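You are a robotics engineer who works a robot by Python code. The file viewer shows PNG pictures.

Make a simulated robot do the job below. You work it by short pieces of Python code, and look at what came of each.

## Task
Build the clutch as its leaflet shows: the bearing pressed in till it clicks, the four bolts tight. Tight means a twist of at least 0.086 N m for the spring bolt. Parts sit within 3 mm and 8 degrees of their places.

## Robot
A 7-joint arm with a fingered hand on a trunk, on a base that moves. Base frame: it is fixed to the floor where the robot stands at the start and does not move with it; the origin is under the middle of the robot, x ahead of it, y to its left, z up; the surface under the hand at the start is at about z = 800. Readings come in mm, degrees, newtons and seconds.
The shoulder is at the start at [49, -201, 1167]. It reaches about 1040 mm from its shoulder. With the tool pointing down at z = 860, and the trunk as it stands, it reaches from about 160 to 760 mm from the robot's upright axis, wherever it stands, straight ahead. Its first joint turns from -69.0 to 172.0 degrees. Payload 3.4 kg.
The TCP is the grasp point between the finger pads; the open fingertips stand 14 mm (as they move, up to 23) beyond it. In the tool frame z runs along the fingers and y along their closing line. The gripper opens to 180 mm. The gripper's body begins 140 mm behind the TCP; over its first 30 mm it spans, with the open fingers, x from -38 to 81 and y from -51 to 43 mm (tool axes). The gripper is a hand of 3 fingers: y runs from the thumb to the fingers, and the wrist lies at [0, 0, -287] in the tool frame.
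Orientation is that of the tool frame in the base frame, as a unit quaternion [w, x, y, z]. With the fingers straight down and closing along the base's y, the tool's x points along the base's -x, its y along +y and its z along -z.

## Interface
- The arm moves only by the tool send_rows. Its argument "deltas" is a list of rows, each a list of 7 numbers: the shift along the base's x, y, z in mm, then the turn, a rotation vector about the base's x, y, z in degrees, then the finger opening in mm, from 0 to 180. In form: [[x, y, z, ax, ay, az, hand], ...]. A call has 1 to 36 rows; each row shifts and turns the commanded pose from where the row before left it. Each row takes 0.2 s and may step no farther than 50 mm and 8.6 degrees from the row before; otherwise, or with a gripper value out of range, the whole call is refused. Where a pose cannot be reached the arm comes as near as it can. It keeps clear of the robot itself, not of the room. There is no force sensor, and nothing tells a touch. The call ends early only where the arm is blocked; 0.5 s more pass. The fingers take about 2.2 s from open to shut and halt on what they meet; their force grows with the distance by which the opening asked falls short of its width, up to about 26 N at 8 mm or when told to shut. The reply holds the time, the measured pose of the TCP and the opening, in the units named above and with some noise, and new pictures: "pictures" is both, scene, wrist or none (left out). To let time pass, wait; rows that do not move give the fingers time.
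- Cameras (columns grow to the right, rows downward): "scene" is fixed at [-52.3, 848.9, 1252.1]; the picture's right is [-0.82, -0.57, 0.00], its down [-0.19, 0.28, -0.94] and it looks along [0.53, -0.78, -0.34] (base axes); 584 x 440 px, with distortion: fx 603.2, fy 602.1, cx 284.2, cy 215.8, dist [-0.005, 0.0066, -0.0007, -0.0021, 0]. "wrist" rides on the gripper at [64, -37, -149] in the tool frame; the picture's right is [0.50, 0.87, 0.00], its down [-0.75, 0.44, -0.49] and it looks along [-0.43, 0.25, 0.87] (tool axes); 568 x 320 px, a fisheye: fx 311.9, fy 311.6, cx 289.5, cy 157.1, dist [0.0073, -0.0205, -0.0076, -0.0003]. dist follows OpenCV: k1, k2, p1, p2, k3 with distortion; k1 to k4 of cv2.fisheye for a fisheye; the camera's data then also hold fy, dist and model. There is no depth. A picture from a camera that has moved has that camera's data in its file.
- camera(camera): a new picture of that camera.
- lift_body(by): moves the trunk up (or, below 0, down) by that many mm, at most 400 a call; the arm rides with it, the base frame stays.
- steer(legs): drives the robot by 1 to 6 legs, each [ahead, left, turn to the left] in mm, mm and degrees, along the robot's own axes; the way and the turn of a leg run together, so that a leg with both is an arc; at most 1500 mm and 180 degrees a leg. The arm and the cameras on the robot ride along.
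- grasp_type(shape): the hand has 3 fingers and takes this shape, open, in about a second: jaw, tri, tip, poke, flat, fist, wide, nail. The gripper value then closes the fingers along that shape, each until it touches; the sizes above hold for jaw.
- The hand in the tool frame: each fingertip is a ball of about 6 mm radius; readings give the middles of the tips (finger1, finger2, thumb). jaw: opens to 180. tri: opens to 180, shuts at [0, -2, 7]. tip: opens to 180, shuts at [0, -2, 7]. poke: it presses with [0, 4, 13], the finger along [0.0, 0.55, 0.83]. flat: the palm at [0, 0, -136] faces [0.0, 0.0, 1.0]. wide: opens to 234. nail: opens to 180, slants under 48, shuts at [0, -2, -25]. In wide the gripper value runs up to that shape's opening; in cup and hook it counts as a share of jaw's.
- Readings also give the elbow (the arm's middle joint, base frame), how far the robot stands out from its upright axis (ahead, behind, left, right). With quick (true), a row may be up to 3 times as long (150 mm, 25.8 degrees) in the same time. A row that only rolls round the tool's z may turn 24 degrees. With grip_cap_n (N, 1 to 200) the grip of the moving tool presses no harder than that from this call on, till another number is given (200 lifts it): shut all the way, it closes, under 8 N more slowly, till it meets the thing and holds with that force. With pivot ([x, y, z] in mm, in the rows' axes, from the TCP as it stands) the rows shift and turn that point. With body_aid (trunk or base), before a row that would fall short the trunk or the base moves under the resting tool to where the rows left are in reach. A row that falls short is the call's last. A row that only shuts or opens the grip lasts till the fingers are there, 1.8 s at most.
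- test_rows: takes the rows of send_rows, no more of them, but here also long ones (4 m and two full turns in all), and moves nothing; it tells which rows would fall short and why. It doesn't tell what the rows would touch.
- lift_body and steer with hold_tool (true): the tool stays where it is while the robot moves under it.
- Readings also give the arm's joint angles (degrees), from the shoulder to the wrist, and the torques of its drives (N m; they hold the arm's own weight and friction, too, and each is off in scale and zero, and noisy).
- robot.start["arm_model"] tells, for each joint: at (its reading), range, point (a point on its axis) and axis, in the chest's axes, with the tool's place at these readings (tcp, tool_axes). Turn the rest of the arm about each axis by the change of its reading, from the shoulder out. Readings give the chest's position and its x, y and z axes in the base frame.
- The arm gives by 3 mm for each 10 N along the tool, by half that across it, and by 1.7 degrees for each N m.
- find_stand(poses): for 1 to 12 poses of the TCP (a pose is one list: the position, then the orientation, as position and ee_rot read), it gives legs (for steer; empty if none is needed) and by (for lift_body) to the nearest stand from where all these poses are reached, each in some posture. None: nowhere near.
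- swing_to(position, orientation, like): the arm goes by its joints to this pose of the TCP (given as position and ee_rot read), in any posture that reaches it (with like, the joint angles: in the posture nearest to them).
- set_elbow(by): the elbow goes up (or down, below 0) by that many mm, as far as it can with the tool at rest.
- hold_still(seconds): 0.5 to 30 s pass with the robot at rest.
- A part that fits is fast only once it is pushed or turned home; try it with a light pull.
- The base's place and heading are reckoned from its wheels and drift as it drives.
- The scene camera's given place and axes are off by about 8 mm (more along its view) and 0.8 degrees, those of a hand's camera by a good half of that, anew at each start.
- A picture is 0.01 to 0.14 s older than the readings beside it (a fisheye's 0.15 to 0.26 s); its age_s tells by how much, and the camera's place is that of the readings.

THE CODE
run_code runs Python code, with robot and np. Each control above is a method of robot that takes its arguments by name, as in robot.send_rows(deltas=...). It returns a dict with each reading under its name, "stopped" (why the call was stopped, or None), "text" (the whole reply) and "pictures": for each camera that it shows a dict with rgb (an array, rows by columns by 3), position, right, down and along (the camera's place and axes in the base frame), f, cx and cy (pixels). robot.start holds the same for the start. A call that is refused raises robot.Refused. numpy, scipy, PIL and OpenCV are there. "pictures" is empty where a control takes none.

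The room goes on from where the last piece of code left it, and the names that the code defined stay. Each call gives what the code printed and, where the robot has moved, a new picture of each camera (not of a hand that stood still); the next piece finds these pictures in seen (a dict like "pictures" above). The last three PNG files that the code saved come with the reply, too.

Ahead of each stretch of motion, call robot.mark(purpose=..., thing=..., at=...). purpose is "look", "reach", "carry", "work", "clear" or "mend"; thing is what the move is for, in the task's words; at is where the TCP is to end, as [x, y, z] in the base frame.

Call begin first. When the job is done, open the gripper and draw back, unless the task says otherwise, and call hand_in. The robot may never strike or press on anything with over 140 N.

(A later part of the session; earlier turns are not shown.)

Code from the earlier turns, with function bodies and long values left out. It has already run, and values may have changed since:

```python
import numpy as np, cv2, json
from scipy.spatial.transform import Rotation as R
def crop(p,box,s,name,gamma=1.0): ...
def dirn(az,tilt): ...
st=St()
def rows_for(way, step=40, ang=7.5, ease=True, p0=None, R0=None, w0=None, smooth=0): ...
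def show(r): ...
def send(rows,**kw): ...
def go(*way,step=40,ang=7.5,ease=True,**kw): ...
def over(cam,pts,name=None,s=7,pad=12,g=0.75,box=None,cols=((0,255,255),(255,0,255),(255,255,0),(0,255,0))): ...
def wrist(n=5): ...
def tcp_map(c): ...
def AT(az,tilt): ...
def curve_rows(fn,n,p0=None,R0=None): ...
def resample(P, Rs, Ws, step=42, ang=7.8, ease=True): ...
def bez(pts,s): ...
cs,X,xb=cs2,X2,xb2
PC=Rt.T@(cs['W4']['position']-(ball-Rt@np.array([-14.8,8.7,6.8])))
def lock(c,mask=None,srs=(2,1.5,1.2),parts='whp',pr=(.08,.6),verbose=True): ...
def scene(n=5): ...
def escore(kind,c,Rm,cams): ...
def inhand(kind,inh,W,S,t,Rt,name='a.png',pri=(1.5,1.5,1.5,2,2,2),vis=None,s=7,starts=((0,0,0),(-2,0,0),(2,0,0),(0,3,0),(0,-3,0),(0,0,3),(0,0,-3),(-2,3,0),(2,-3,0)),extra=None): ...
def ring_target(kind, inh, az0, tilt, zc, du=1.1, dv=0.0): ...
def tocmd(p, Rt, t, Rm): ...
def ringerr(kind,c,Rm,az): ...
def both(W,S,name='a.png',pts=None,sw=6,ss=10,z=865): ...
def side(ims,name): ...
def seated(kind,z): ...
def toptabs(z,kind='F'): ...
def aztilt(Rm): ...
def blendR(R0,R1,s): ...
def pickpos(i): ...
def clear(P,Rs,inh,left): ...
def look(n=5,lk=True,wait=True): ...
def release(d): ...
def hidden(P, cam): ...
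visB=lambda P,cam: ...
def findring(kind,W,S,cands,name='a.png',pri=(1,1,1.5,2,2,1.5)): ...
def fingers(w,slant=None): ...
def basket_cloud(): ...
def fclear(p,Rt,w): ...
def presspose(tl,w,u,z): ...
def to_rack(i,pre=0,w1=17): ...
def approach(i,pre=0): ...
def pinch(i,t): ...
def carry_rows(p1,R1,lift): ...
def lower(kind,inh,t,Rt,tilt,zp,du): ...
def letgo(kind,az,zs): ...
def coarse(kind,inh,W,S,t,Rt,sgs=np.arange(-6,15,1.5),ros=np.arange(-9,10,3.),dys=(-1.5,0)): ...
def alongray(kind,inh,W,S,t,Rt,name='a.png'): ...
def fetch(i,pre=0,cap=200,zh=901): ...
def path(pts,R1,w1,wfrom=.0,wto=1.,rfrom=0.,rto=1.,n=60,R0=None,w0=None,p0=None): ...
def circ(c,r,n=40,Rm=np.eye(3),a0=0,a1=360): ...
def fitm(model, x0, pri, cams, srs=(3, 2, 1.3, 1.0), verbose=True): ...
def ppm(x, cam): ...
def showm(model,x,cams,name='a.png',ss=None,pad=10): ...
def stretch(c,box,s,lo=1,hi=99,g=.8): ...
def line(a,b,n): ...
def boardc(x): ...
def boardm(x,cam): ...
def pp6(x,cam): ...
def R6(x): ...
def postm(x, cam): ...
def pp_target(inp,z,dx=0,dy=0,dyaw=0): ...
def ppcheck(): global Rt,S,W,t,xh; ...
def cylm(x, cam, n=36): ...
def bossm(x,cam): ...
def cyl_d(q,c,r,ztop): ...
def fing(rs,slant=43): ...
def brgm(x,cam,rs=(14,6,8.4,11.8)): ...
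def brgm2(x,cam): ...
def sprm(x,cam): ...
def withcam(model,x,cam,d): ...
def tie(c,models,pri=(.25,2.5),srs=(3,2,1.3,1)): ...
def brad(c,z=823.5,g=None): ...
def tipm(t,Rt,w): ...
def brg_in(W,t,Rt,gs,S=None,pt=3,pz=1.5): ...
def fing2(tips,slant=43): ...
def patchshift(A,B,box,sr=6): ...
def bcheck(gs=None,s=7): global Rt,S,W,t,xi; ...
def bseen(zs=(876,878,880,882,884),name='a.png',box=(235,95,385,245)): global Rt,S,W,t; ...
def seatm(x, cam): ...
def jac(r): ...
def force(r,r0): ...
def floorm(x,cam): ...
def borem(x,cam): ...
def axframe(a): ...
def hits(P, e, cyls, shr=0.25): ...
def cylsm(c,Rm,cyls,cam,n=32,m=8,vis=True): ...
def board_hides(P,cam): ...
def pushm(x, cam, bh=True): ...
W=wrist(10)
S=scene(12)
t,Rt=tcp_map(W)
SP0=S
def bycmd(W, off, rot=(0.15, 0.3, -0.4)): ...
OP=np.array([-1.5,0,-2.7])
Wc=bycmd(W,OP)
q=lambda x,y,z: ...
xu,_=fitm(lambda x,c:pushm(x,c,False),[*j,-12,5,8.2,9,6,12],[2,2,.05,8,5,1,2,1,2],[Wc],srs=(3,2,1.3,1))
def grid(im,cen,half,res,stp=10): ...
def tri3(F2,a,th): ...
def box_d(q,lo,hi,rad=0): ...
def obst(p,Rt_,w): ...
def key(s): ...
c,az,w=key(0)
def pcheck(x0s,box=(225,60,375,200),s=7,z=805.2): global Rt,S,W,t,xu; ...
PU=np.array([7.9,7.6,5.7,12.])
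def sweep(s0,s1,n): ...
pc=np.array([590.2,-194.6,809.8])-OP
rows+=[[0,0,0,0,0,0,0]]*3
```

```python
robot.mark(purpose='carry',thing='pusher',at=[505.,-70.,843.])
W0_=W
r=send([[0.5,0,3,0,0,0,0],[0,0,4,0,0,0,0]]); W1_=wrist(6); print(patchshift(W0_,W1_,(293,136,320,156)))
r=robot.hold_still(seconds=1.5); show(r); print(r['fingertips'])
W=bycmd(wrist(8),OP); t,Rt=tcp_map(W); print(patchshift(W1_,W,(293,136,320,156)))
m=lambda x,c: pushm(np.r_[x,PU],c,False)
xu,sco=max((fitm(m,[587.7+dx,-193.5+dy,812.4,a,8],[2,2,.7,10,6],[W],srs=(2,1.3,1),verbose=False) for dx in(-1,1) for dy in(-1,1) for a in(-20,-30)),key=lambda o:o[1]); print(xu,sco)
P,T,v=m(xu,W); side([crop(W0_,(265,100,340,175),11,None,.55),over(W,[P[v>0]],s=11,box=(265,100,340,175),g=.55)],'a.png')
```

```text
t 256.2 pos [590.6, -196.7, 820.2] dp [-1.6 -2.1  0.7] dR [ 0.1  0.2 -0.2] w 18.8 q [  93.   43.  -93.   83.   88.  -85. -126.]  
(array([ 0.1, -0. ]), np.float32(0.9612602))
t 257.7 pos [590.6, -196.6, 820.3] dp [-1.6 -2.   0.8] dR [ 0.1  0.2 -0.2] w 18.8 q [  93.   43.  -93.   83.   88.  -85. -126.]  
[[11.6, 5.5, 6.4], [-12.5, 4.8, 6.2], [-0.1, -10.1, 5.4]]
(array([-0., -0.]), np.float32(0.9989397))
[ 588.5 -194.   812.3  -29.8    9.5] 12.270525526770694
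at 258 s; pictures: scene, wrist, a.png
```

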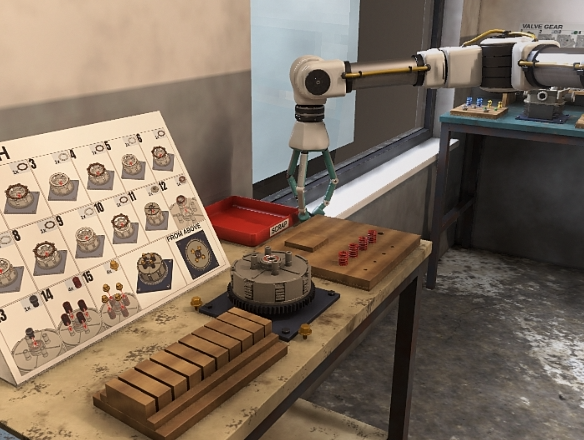

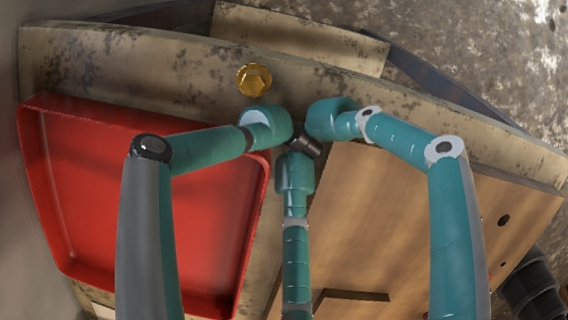

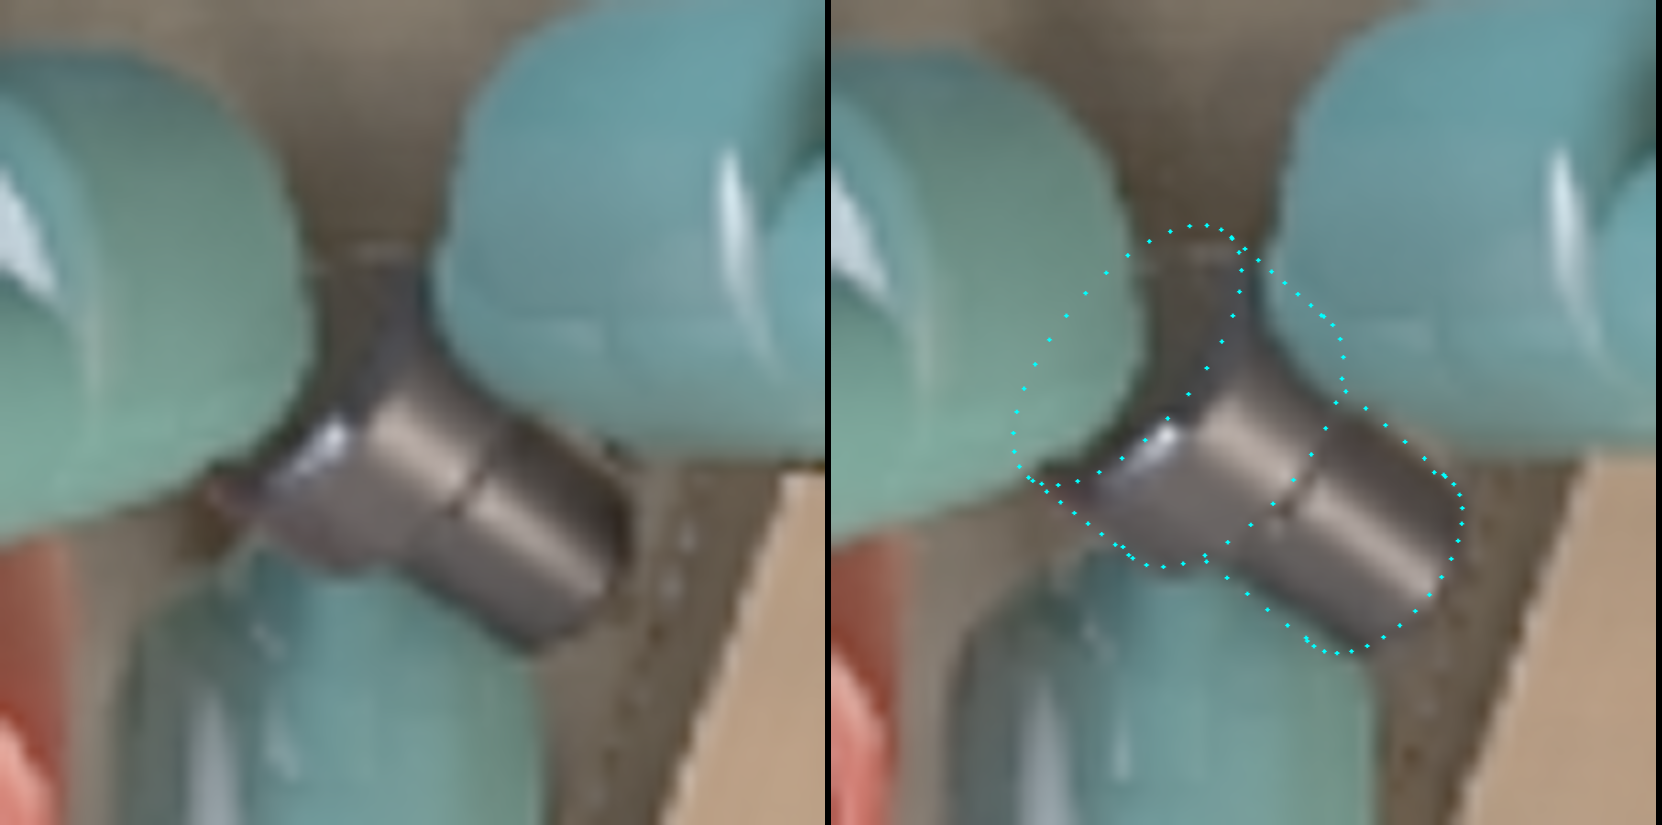

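```python
Jt=(xu[:3]-t)@Rt; at_=dirn(-28.5,-9)@Rt; print(Jt,at_)
def RE(tau,azp=92.):   # hand nearly level, finger 1 on top, pointing along azp
    return AT(azp,tau)@R.from_euler('z',-120,degrees=True).as_matrix()
print('finger1 up?',RE(16)@[.866,.5,0],'camera',RE(16)@PC)
Rl=AT(-14-59.5,90); pl=np.array([503.5,-66,835.6])-Rl@Jt; OK_=np.array([-1.3,-.8,-2.4])
pc=pl-OK_+[0,0,9]
p0=st.p+[0,0,12]
P,Rs,Ws=path([p0+[-4,0,30],[560,-150,880],pc+[0,0,25],pc],Rl,0,rfrom=.2,p0=p0)
rows=[[0,0,5,0,0,0,0],[0,0,7,0,0,0,0]]+resample(P,Rs,Ws,step=28)
ext,_,_,_=rows_for([(pc+[0,-10,15],RE(90),0),(pc+[0,-10,5],RE(53),0),(pc+[0,-10,-15],RE(16),0)],step=150,ang=40,ease=False,p0=pc,R0=Rl,w0=0)
print(len(rows),robot.test_rows(deltas=rows+ext)['text'])
r=send(rows); print(r['fingertips'])
W,S,t,Rt=look(lk=False)
def blockm(x,cam):
    Rm=R.from_euler('z',x[3],degrees=True).as_matrix(); C=np.array([[a*x[4],b*x[5],0] for a,b in((-1,1),(-1,-1),(1,-1),(1,1))])@Rm.T+x[:3]
    L=[line(C[i],C[(i+1)%4],16) for i in range(4)]; v=[np.ones(64)*np.repeat([1,1,.5,.5],16)]
    for i in range(4):
        L.append(line(C[i]-[0,0,12],C[(i+1)%4]-[0,0,12],16)); mid=(C[i]+C[(i+1)%4])/2; v.append(np.ones(16)*(((cam['position']-mid)@(mid-x[:3]))>0)*.7)
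    return np.vstack([l[0] for l in L]),np.vstack([l[1] for l in L]),np.concatenate(v)
xk,_=fitm(blockm,[502.5,-46.5,827.4,2,30,30],[2,2,.7,1,1,1],[W,S],srs=(4,2.5,1.5,1))
J=t+Rt@Jt; a=Rt@at_; x_=[*J,np.degrees(np.arctan2(a[1],a[0])),9]; print(np.round(x_,1))
side([over(c,[blockm(xk,c)[0][blockm(xk,c)[2]>0],m(x_,c)[0][m(x_,c)[2]>0]],s=s_,g=.65) for c,s_ in((W,6),(S,11))],'a.png')
```

```text
[-0.   2.3  4.5] [ 0.2 -1.  -0.2]
finger1 up? [-0.   0.3  1. ] camera [ -64.7 -139.2   76.1]
12 every row is in reach
fingertips at the last pose, as now bent (base frame): [[503.0, -70.0, 849.0], [515.0, -75.0, 829.0], [496.0, -76.0, 832.0]]
t 260.5 pos [504.0, -68.0, 852.9] dp [-1.4 -0.6  1.4] dR [ 0.   0.5 -0.4] w 18.8 q [ 95.  42. -92. 106.  89. -88. -43.]  
[[11.6, 5.5, 6.4], [-12.5, 4.8, 6.2], [-0.1, -10.1, 5.4]]
t 261.0 pos [504.1, -68.0, 853.1] dp [-1.3 -0.6  1.6] dR [ 0.   0.5 -0.4] w 18.8 q [ 95.  42. -92. 106.  89. -88. -43.]  
loc 7 [-0.1 -0.2 -0.3 -3.4  0.7 -2.1] med 0.16
tcp map [502.5 -65.3 848.8] minus cmd [-2.9  2.1 -2.7] rot [-0.   0.1 -0.8]
fit [499.73 -46.21 828.72   1.73  29.47  30.56] score 28 of 50
[501.9 -63.1 844.3 -88.4   9. ]
at 261 s; pictures: scene, wrist, a.png
```

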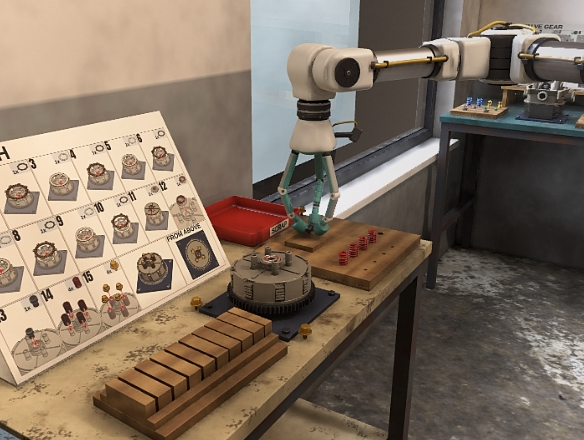

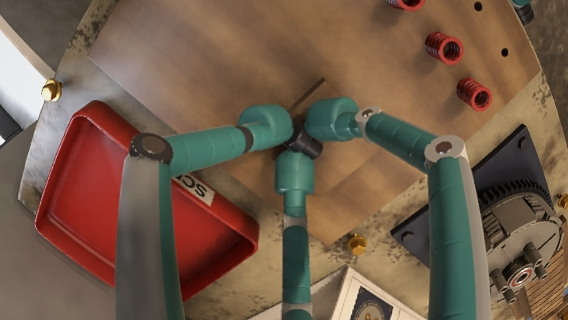

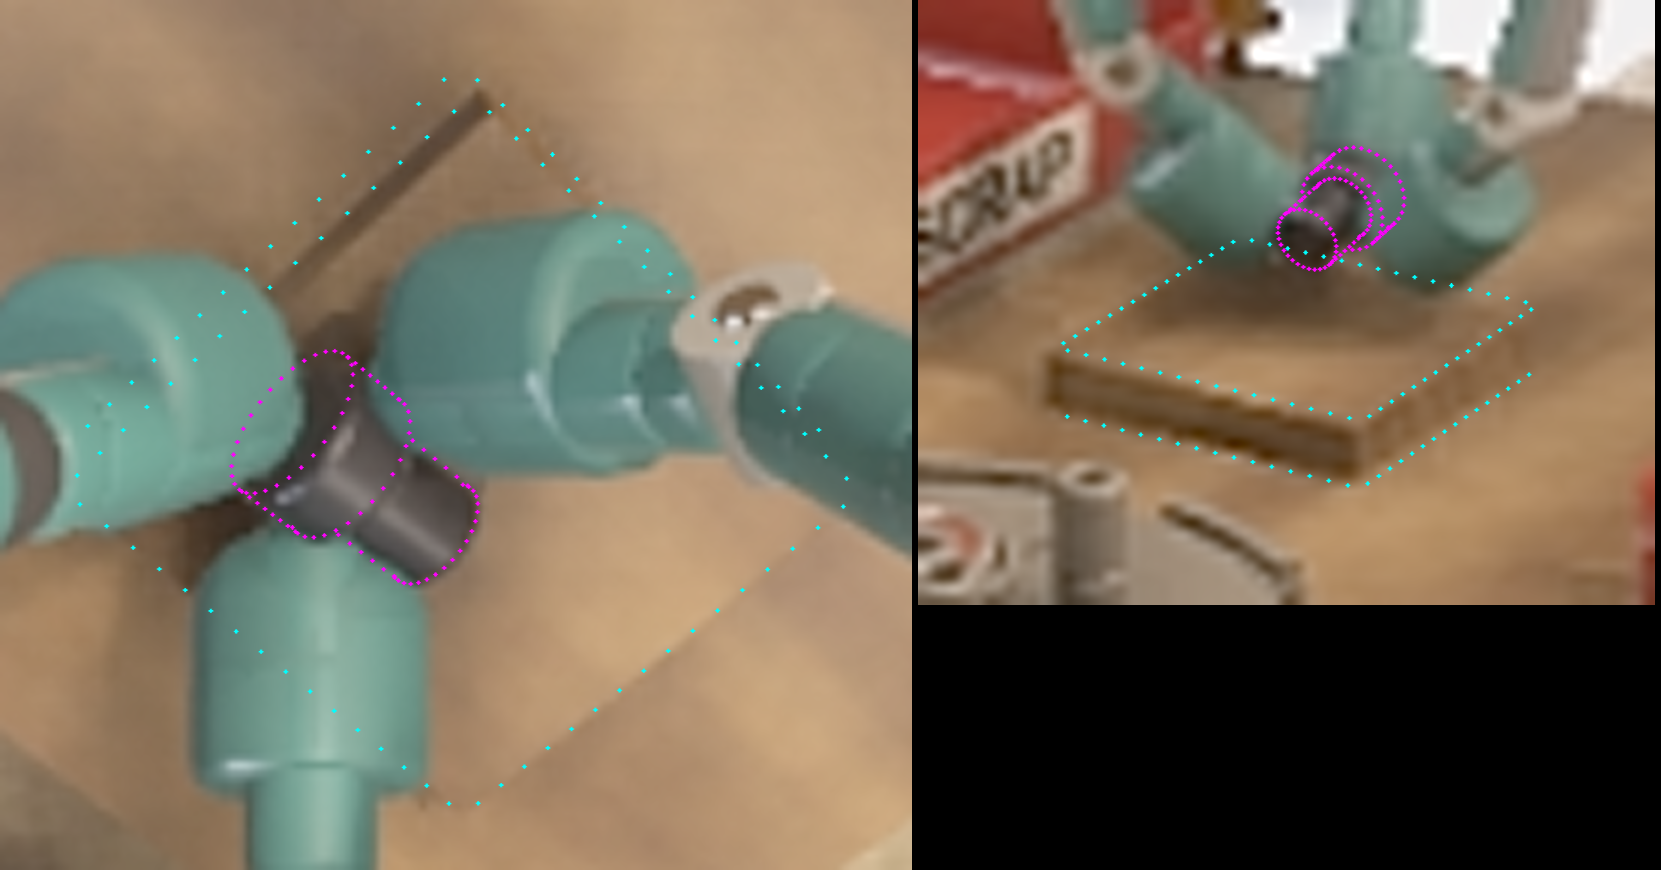

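```python
def blockm(x,cam):
    Rm=R.from_euler('z',x[3],degrees=True).as_matrix(); C=np.array([[a*x[4],b*x[5],0] for a,b in((-1,1),(-1,-1),(1,-1),(1,1))])@Rm.T+x[:3]
    L=[line(C[i],C[(i+1)%4],16) for i in range(4)]; fc=[((cam['position']-(C[i]+C[(i+1)%4])/2)[:2]@((C[i]+C[(i+1)%4])/2-x[:3])[:2])>0 for i in range(4)]; v=[np.repeat([1 if f else .3 for f in fc],16)]
    for i in range(4):
        L.append(line(C[i]-[0,0,x[6]],C[(i+1)%4]-[0,0,x[6]],16)); v.append(np.ones(16)*fc[i])
    return np.vstack([l[0] for l in L]),np.vstack([l[1] for l in L]),np.concatenate(v)
Wk=bycmd(wrist(8),OK_); print(tcp_map(Wk)[0])
for cams in([SP0],[Wc],[Wk],[cs['B1'],SP0],[cs['B1'],SP0,Wc,cs['B2']]):
    xk,_=fitm(blockm,[502,-45.5,825.5,2,30,30,9.5],[2,2,.7,1,.3,.3,2],cams,srs=(2.5,1.5,1,1))
side([over(c,[blockm(xk,c)[0][blockm(xk,c)[2]>0]],s=s_,g=.65,pad=6) for c,s_ in((Wk,4),(SP0,11),(Wc,5),(cs['B1'],5))],'a.png')
```

```text
[504.1 -68.2 849.1]
fit [502.8  -48.12 826.     1.45  29.96  30.    10.01] score 59 of 65
fit [501.3  -43.88 825.71   1.96  30.    30.02   9.66] score 54 of 65
fit [501.27 -46.25 825.53   1.67  30.05  30.04   9.49] score 15 of 16
fit [501.24 -46.03 827.13   1.89  29.99  30.02   9.98] score 100 of 115
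fit [501.54 -45.67 827.19   1.94  30.35  29.68   9.88] score 186 of 225
at 261 s; pictures: a.png
```

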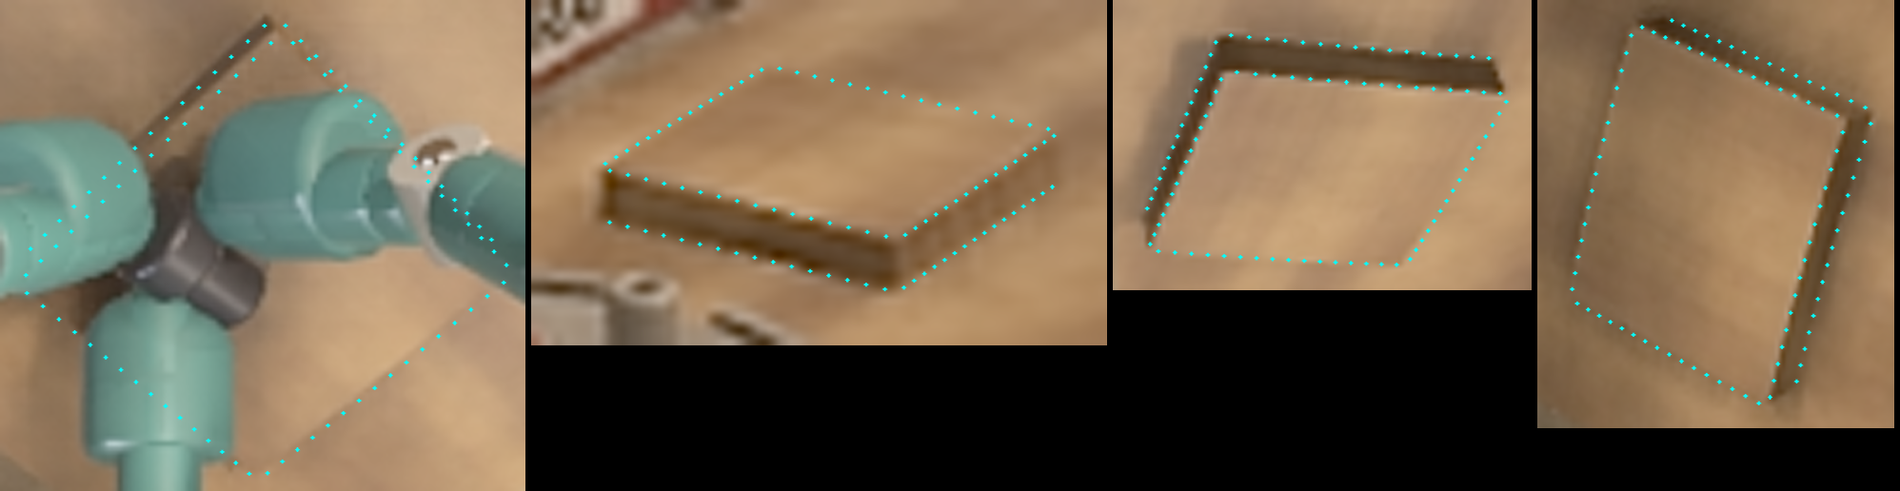

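```python
r=send([[0,0,-5,0,0,0,0],[0,0,-4,0,0,0,0],[0,0,-1.8,0,0,0,0],[0,0,0,0,0,0,0],[0,0,0,0,0,0,18],[0,0,1.2,0,0,0,24],[0,0,1.2,0,0,0,31]])
r=robot.hold_still(seconds=.5); show(r); print(r['fingertips'])
W=bycmd(wrist(8),OK_); S=scene(10); t,Rt=tcp_map(W)
xu,sco=max((fitm(m,[503.5+dx,-66+dy,834.2,a,9],[2,2,.7,10,3],[W,S],srs=(2,1.3,1),verbose=False) for dx in(-3,0,3) for dy in(-1,1) for a in(-80,-95)),key=lambda o:o[1]); print(xu,sco)
side([over(c,[m(xu,c)[0][m(xu,c)[2]>0]],s=s_,g=.6,box=b) for c,s_,b in((W,9,(250,85,360,190)),(S,18,(293,215,340,250)))],'a.png')
```

```text
t 263.0 pos [505.0, -68.9, 845.1] dp [-0.4 -1.5  2. ] dR [ 0.   0.5 -0.4] w 30.0 q [ 94.  42. -92. 106.  88. -88. -43.]  
t 263.5 pos [505.1, -68.9, 845.2] dp [-0.3 -1.5  2.1] dR [ 0.   0.5 -0.4] w 30.6 q [ 94.  42. -92. 106.  88. -88. -43.]  
[[19.6, 10.4, 7.4], [-18.2, 10.6, 7.3], [-0.7, -20.5, 7.0]]
[503.8 -63.7 834.  -83.3   9.3] 79.27541205228172
at 263 s; pictures: scene, wrist, a.png
```

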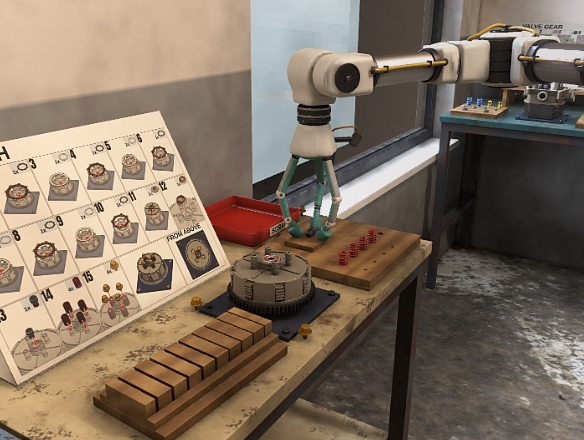

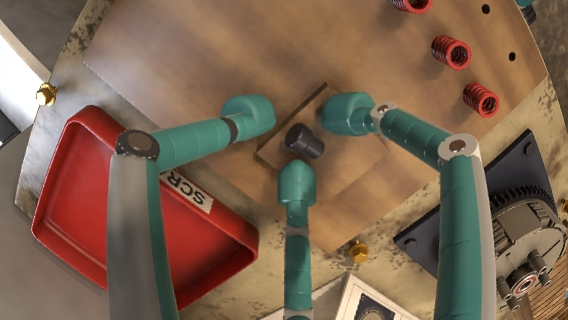

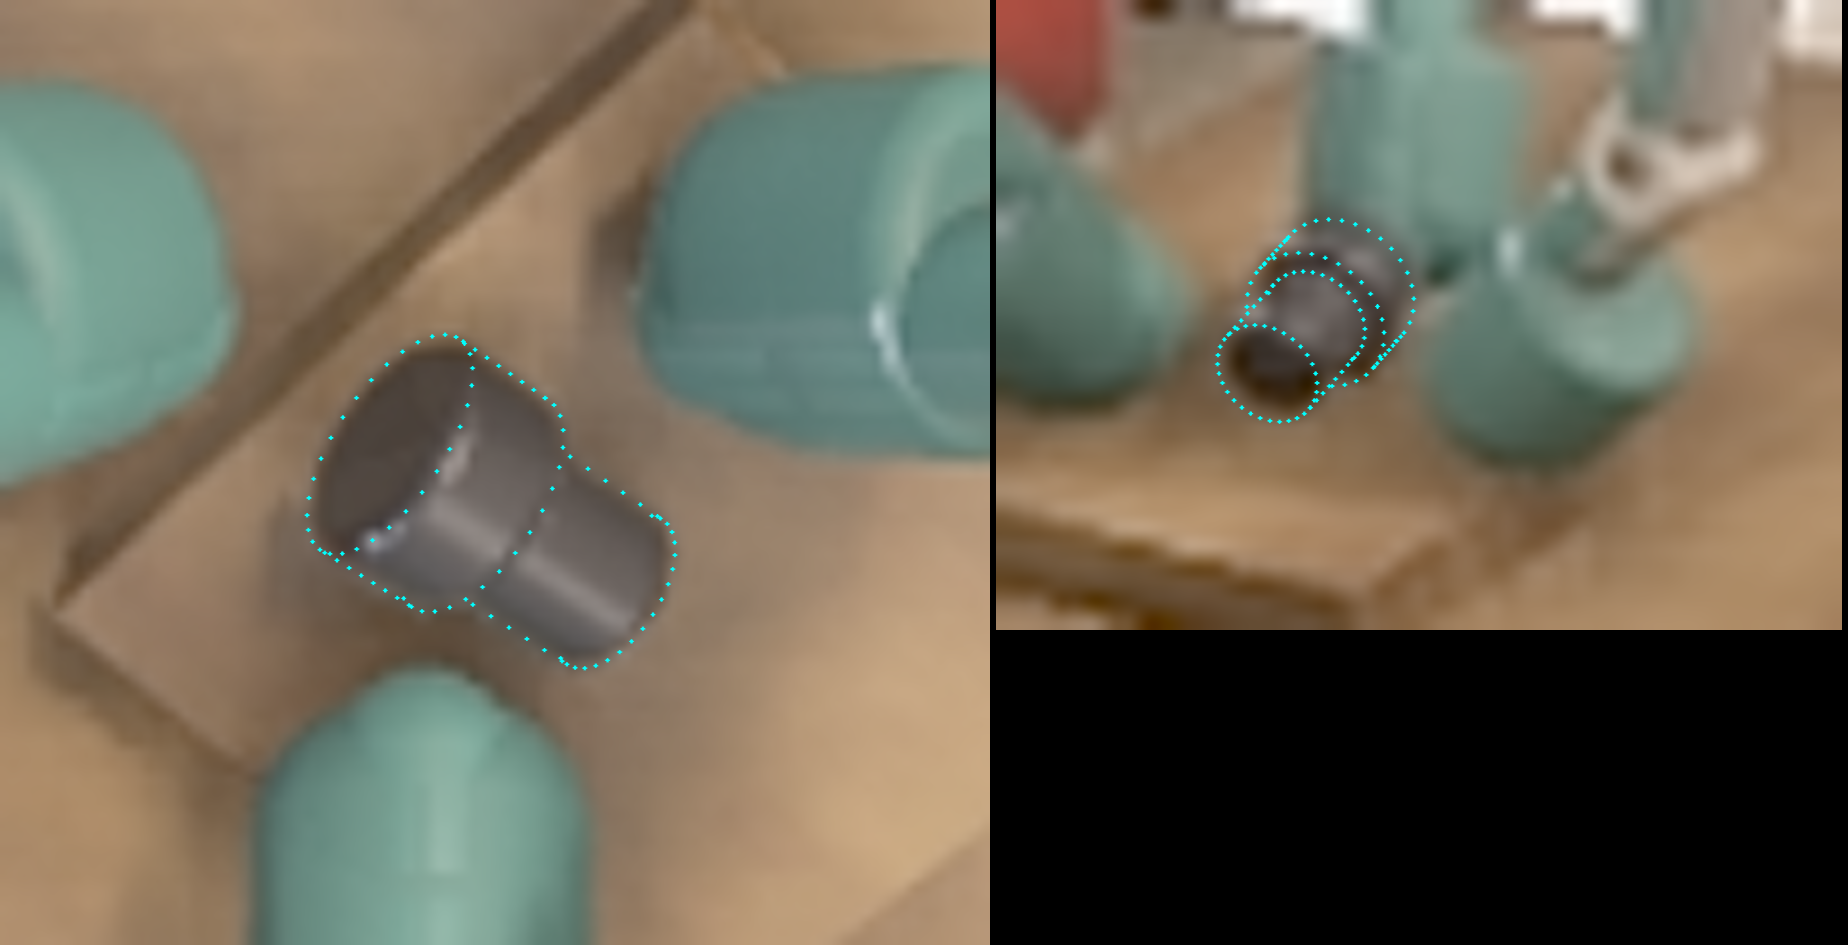

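```python
xf,_=fitm(lambda x,c:pushm(x,c,False),np.r_[xu,PU],[1,1,.5,5,2,.5,1,.5,1],[W,S],srs=(1.5,1.2,1)); xu=xf[:5].copy(); PU=xf[5:].copy(); XU=xu.copy()
TAU=21.; azp=xu[3]+180; RG=RE(TAU,azp); au=dirn(xu[3],-xu[4]); e1=RG@np.array([.866,.5,0]); zt=RG[:,2]
def gpose(w,xu=None,u=4.5,hb=826.2+7.1):
    xu=XU if xu is None else xu; au=dirn(xu[3],-xu[4]); mid=xu[:3]+au*u; mid[2]=hb
    return mid+e1*.5*(w/2+6.4)-7*zt
pre=gpose(27)-15*zt+[0,0,1.5]-OK_
p0=st.p+[0,0,12]; ss=np.linspace(0,1,50); f=lambda s,a,b: float(np.clip((s-a)/(b-a),0,1))
P=[bez([p0,p0+[0,-3,22],pre+[0,-12,22],pre],s) for s in ss]; Rs=[RE(90+(TAU-90)*f(s,.08,1),166.5+(azp-166.5)*f(s,0,.75)) for s in ss]; Ws=[31-4*s for s in ss]
print(np.degrees(R.from_matrix(Rs[0]@st.R.T).as_rotvec()))
cl=[]
for p,Rm,w in zip(P,Rs,Ws):
    q=np.vstack(fingers(w))@Rm.T+p+OK_; cl.append([np.linalg.norm(q-xu[:3]-2*au,axis=1).min()-6-10,box_d(q,(471,-76,700),(531.5,-16,826.3)).min()-6,q[:,2].min()-7-816.3])
print(np.min(cl,0))
rows=[[0,0,5,0,0,0,31],[0,0,7,0,0,0,31]]+resample(P,Rs,[31.]*50,step=25)
for o in rows[-3:]: o[6]=27.
print(len(rows),robot.test_rows(deltas=rows)['text'][:30])
robot.mark(purpose='reach',thing='pusher',at=list(map(float,gpose(17)-OK_)))
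r=send(rows)
W,S,t,Rt=look(lk=False); print(st.last['fingertips'])
x2,sco=max((fitm(m,xu+[dx,0,0,0,0],[2,2,1,3,1],[W,S],srs=(2.5,1.5,1),verbose=False) for dx in(-2,0,2)),key=lambda o:o[1]); print(x2,sco)
tips=np.array(st.last['fingertips'])@Rt.T+t
side([over(c,[m(x2,c)[0][m(x2,c)[2]>0],tips,blockm([501.2,-46,826.3,1.9,30,30,10],c)[0][:64]],s=s_,g=.6,box=b) for c,s_,b in((W,7,(225,70,375,200)),(S,13,(285,205,350,255)))],'a.png')
```

```text
fit [503.53 -63.63 834.31 -83.12   9.61   7.72   7.83   5.32  11.78] score 88 of 135
[ 0.  0. -0.]
[ 7.2  8.4 14.4]
17 every row is in reach
fingerti
t 267.3 pos [506.2, -84.9, 856.5] dp [-1.2 -0.8  2.1] dR [ 0.3  0.2 -0.4] w 27.6 q [ 71.  53. -71.  71. 146. -79. -32.]  
t 267.8 pos [506.5, -85.0, 856.1] dp [-0.9 -0.9  1.7] dR [ 0.3  0.2 -0.4] w 27.6 q [ 71.  53. -71.  71. 146. -79. -32.]  
loc 41 [ 0.  -0.3 -0.2 -4.7 -0.8 -2.7] med 0.07
tcp map [505.1 -82.9 853. ] minus cmd [-2.3  1.2 -1.4] rot [ 0.2 -0.1 -0.5]
[[17.2, 9.9, 6.8], [-17.2, 9.7, 7.2], [0.2, -20.0, 6.4]]
[503.  -63.4 834.7 -84.3   9.8] 78.67755167316771
at 268 s; pictures: scene, wrist, a.png
```

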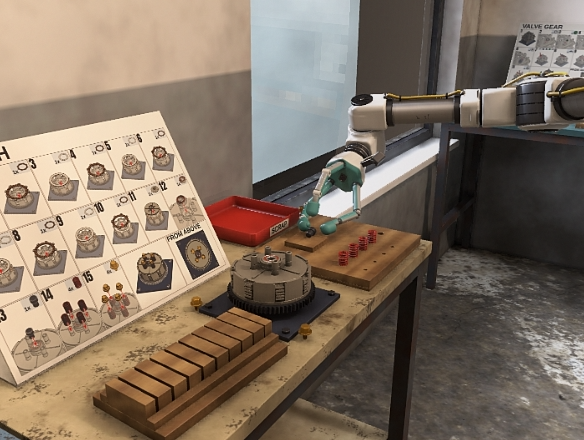

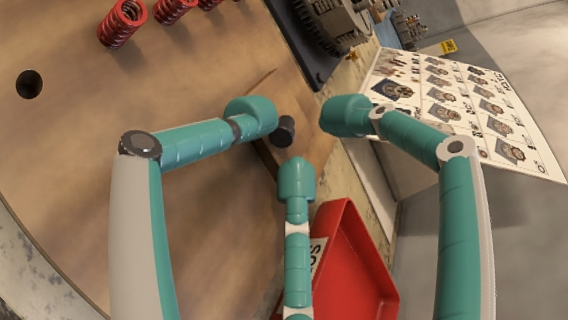

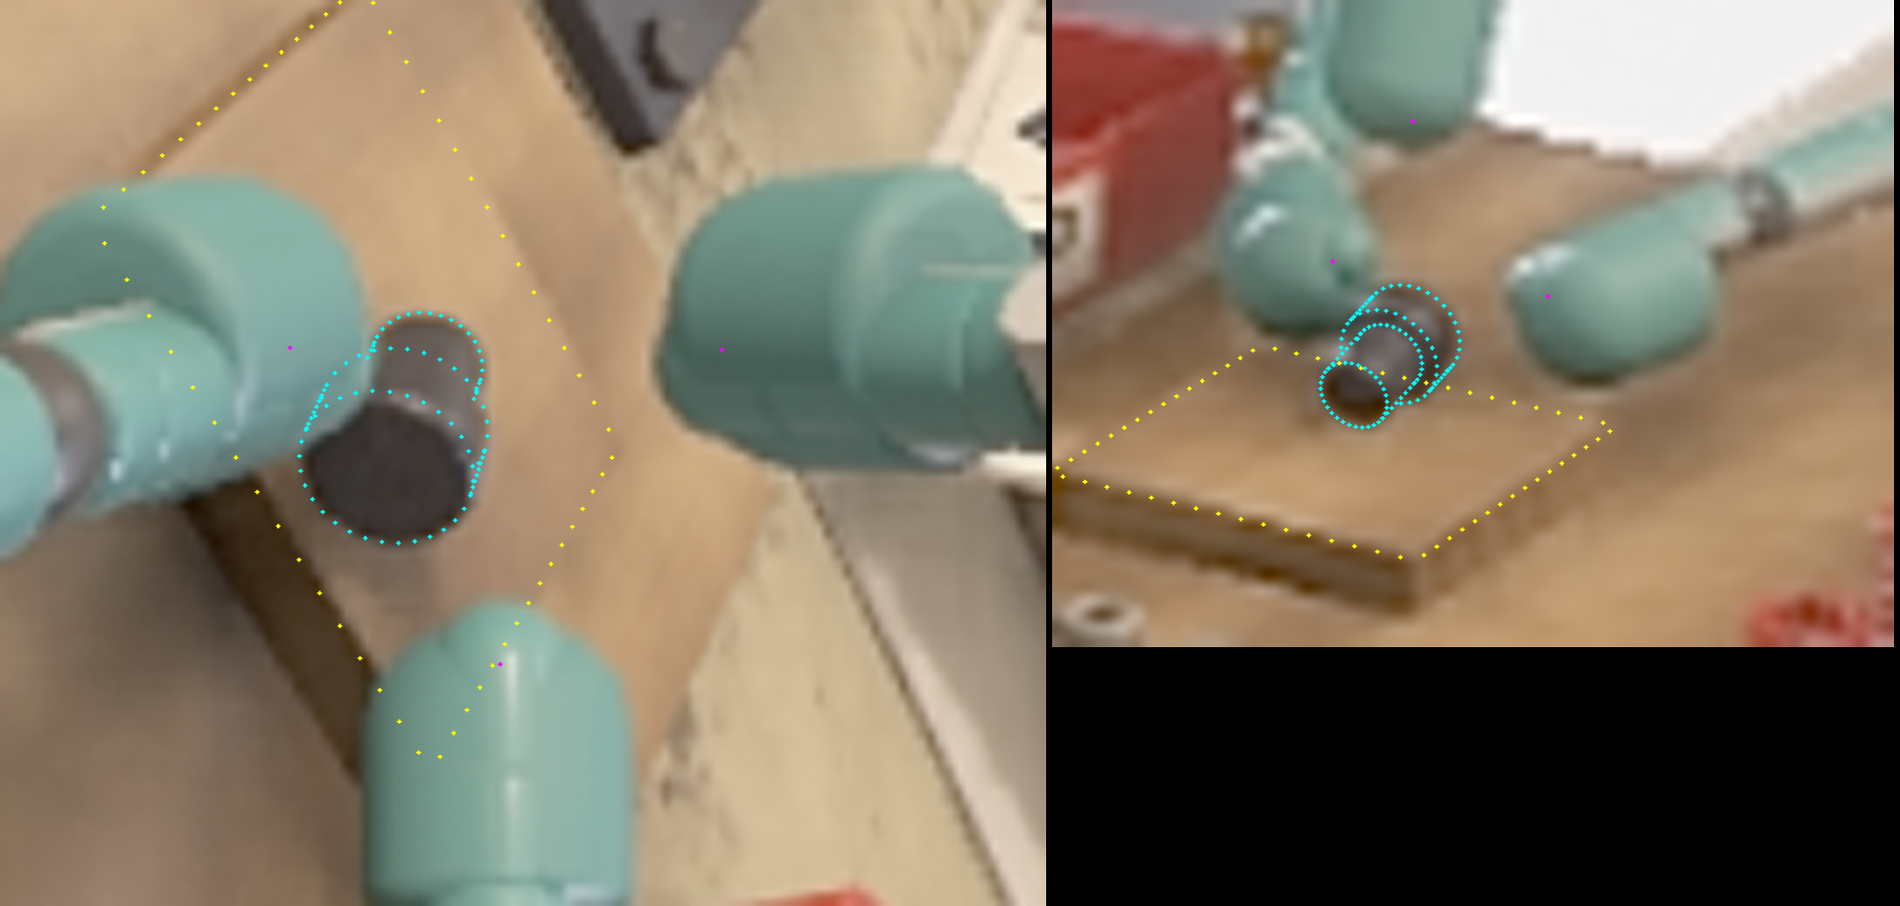

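```python
XU=x2.copy(); Wh=W
pc,Rc=tocmd(gpose(27,hb=833.9),RG,t,Rt); print(pc-st.p)
r=go((pc,Rc,27),step=6,ease=False)
def echeck():
    global W,S,t,Rt,x2
    W,S,t,Rt=look(lk=False); print(st.last['fingertips'])
    x2,sco=max((fitm(m,x2+[dx,0,dz,0,0],[1.5,1.5,1,4,3],[W,S],srs=(2,1.3,1),verbose=False) for dx,dz in((0,0),(-1,0),(1,0),(0,2),(0,4))),key=lambda o:o[1]); print(np.round(x2,1).tolist(),round(sco))
    tips=np.array(st.last['fingertips'])@Rt.T+t; au=dirn(x2[3],-x2[4]); la=np.cross([0,0,1],au); la/=np.linalg.norm(la); Fp=np.c_[au,la,np.cross(au,la)]
    print('tips in part frame (u,side,up)',np.round((tips-x2[:3])@Fp,1).tolist(),'z',tips[:,2])
    side([over(c,[m(x2,c)[0][m(x2,c)[2]>0],tips],s=s_,g=.6,box=b) for c,s_,b in((W,9,(240,80,355,185)),(S,16,(290,205,342,250)))],'a.png')
echeck()
print([np.round(patchshift(Wh,W,b)[0],2).tolist() for b in((232,100,262,128),(335,98,370,128),(283,164,312,198))])
```

```text
[-1.3 12.1 -7.3]
t 268.7 pos [505.7, -73.4, 850.2] dp [-0.4 -1.4  3.1] dR [ 0.5  0.1 -0.3] w 27.6 q [ 71.  52. -71.  71. 146. -78. -32.]  
t 269.2 pos [505.6, -73.4, 850.1] dp [-0.5 -1.4  3. ] dR [ 0.5  0.1 -0.3] w 27.6 q [ 71.  52. -71.  71. 146. -78. -32.]  
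loc 42 [-0.1 -0.2 -0.2 -3.2 -1.  -1.4] med 0.07
tcp map [504.8 -70.7 846.5] minus cmd [-1.4  1.2 -0.5] rot [ 0.5 -0.1 -0.5]
[[17.2, 9.9, 6.8], [-17.2, 9.7, 7.2], [0.2, -20.0, 6.4]]
[503.4, -63.5, 834.9, -83.6, 11.0] 77
tips in part frame (u,side,up) [[-0.6, 0.4, 28.4], [3.9, 17.5, -1.1], [5.0, -16.9, -0.8]] z [862.7 834.6 835.1]
[[-0.0, 0.0], [-0.02, -0.0], [0.13, 0.08]]
at 269 s; pictures: scene, wrist, a.png
```

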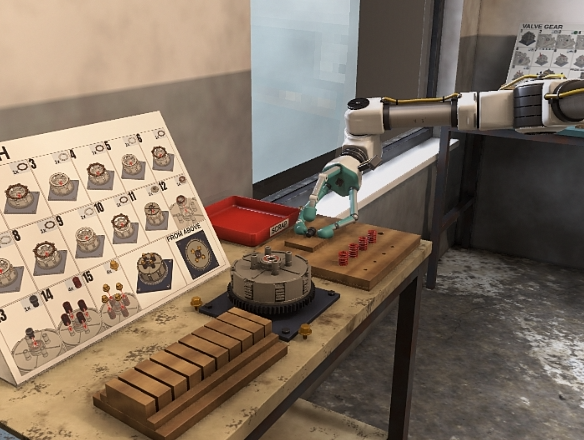

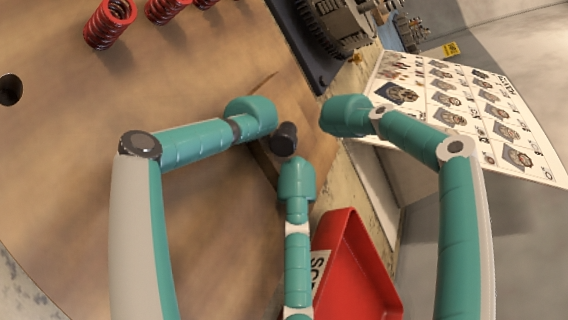

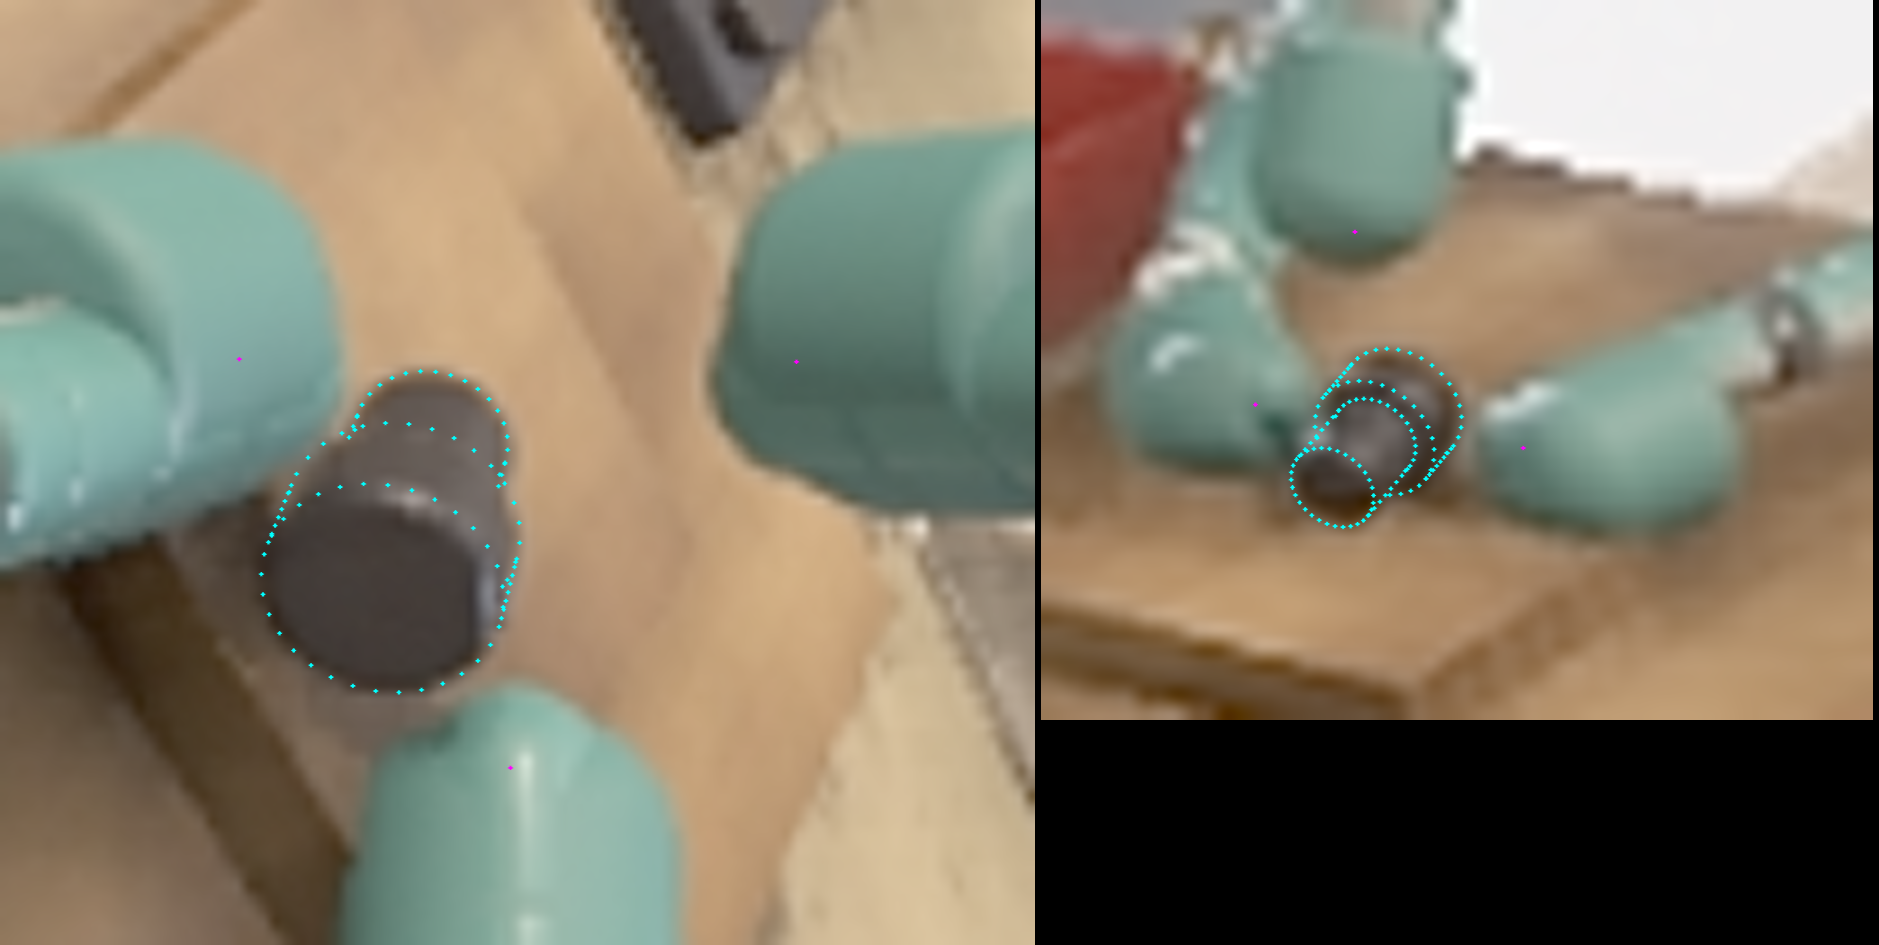

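```python
d_=-e1*1.4+[0,0,-.5]
r=send([[*d_,0,0,0,21.5],[*d_,0,0,0,16],[0,0,0,0,0,0,0],[0,0,0,0,0,0,0],[0,0,0,0,0,0,0]],grip_cap_n=6)
echeck()
```

```text
t 270.7 pos [506.3, -75.0, 846.7] dp [ 0.  -2.   3.2] dR [ 0.5  0.1 -0.3] w 18.3 q [ 72.  52. -73.  70. 147. -78. -33.]  
t 271.2 pos [506.3, -75.0, 846.8] dp [ 0.  -2.   3.3] dR [ 0.5  0.1 -0.3] w 18.2 q [ 72.  52. -73.  70. 147. -78. -33.]  
loc 44 [-0.1 -0.3 -0.2 -4.6 -0.6 -2.4] med 0.07
tcp map [504.9 -72.2 842.8] minus cmd [-1.4  0.8 -0.7] rot [ 0.5 -0.1 -0.5]
[[7.2, 4.5, 5.1], [-10.9, 7.7, 6.5], [0.5, -13.7, 6.6]]
[504.0, -63.3, 834.9, -82.3, 11.1] 36
tips in part frame (u,side,up) [[3.9, 0.1, 13.5], [5.0, 11.9, -0.6], [4.7, -12.4, -1.4]] z [848.9 835.3 834.4]
at 271 s; pictures: scene, wrist, a.png
```

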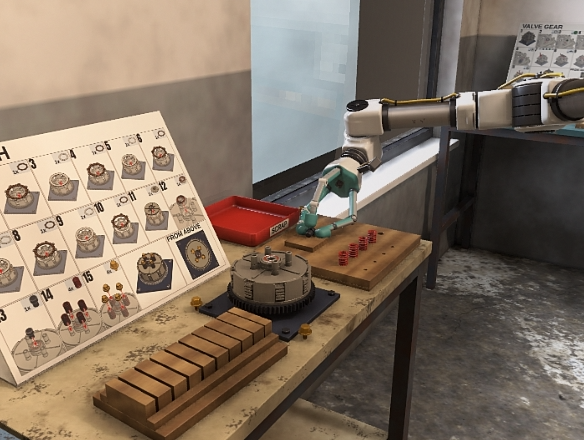

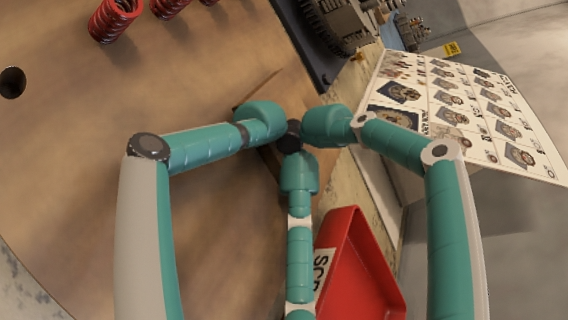

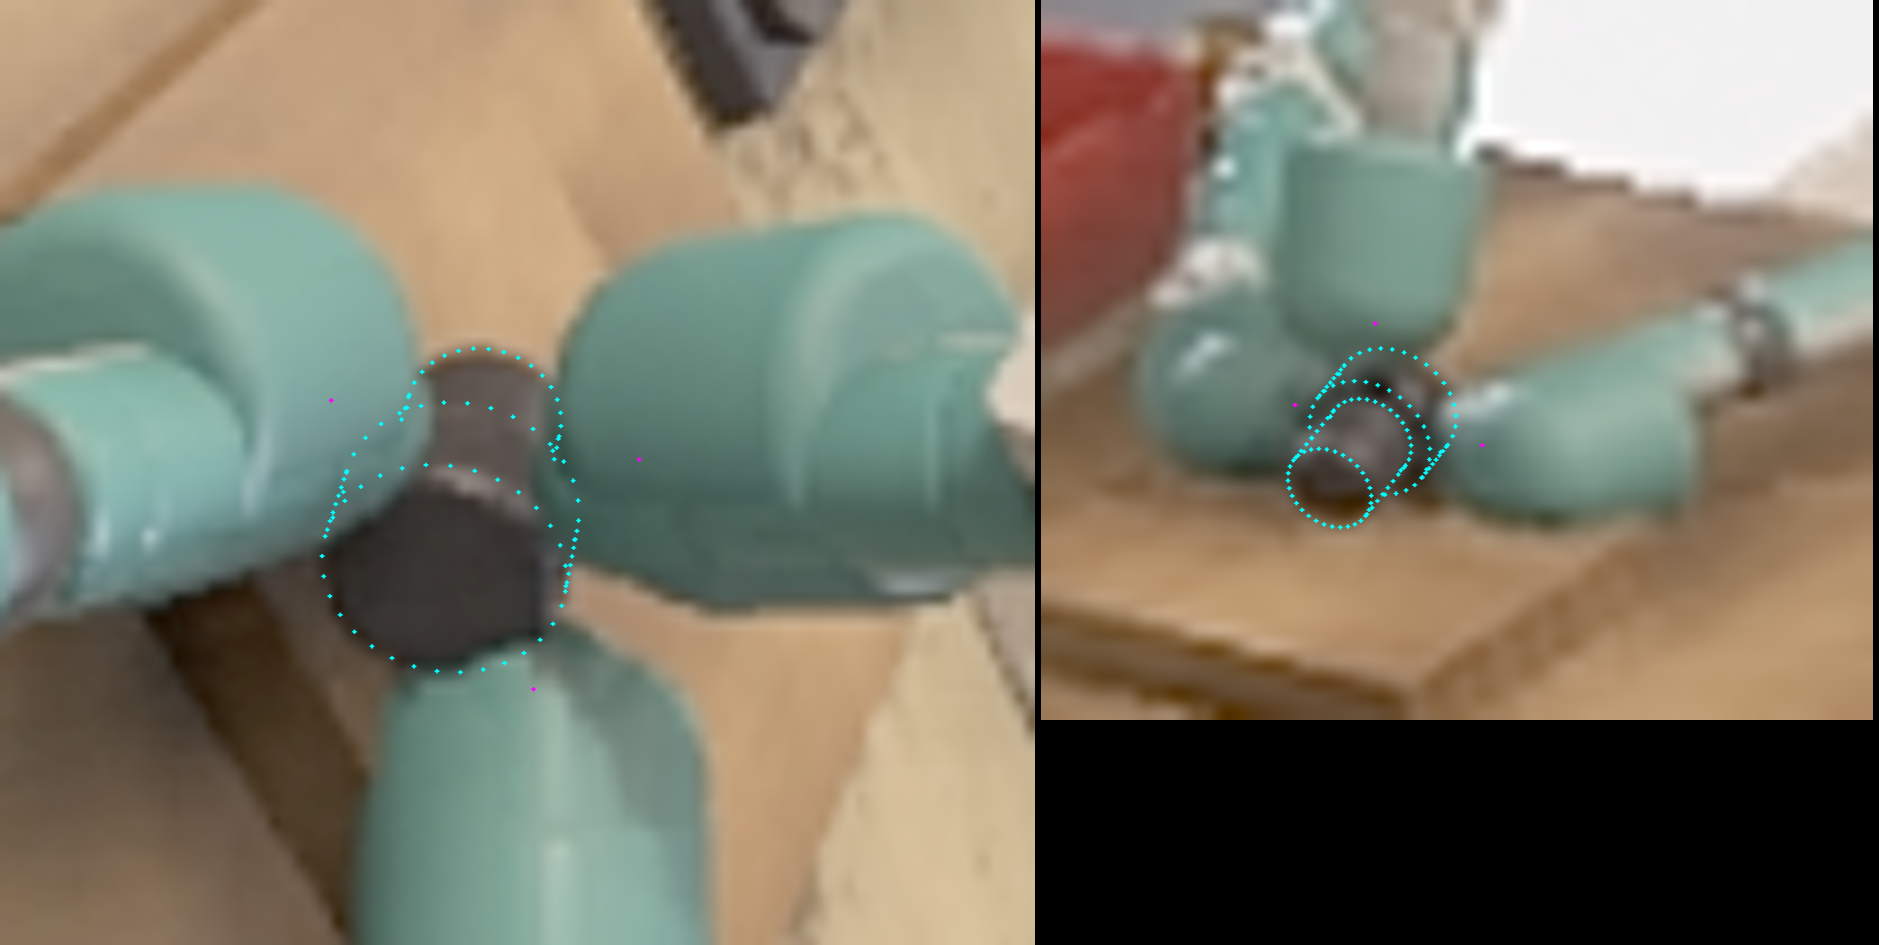

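```python
robot.mark(purpose='carry',thing='pusher',at=[441.,158.,892.])
W0_=W; Jt=(x2[:3]-t)@Rt; at_=dirn(x2[3],-x2[4])@Rt
r=send([[0,0,3,0,0,0,0],[0,0,4,0,0,0,0]]); W1_=wrist(6); print(patchshift(W0_,W1_,(280,128,300,150)))
r=robot.hold_still(seconds=1.); 
x2[2]+=6; echeck(); print(patchshift(W1_,W,(280,128,300,150)))
print(Jt,at_,(x2[:3]-t)@Rt,dirn(x2[3],-x2[4])@Rt)
```

```text
t 272.2 pos [506.4, -74.9, 853.0] dp [ 0.1 -1.9  2.5] dR [ 0.5  0.1 -0.3] w 17.5 q [ 72.  52. -73.  71. 147. -78. -32.]  
(array([-0.5,  0.3]), np.float32(0.9654807))
t 273.7 pos [506.4, -74.9, 852.8] dp [ 0.1 -1.9  2.3] dR [ 0.5  0.1 -0.3] w 17.4 q [ 72.  52. -73.  71. 147. -78. -32.]  
loc 48 [-0.1 -0.3 -0.2 -3.2 -1.6 -1.7] med 0.06
tcp map [504.8 -72.4 849.8] minus cmd [-1.5  0.6 -0.6] rot [ 0.5 -0.  -0.5]
[[6.1, 4.3, 5.3], [-12.2, 6.4, 6.8], [0.5, -13.7, 6.6]]
[504.5, -63.0, 840.5, -79.5, 10.7] 34
tips in part frame (u,side,up) [[4.4, -0.3, 13.9], [6.2, 10.4, -1.1], [4.7, -13.3, 0.1]] z [854.9 840.5 841.5]
(array([ 0.1, -0.3]), np.float32(0.97762024))
[-3.7 -2.  11.2] [-0.2 -0.1 -1. ] [-5.1 -2.  12.1] [-0.2 -0.  -1. ]
at 274 s; pictures: scene, wrist, a.png
```

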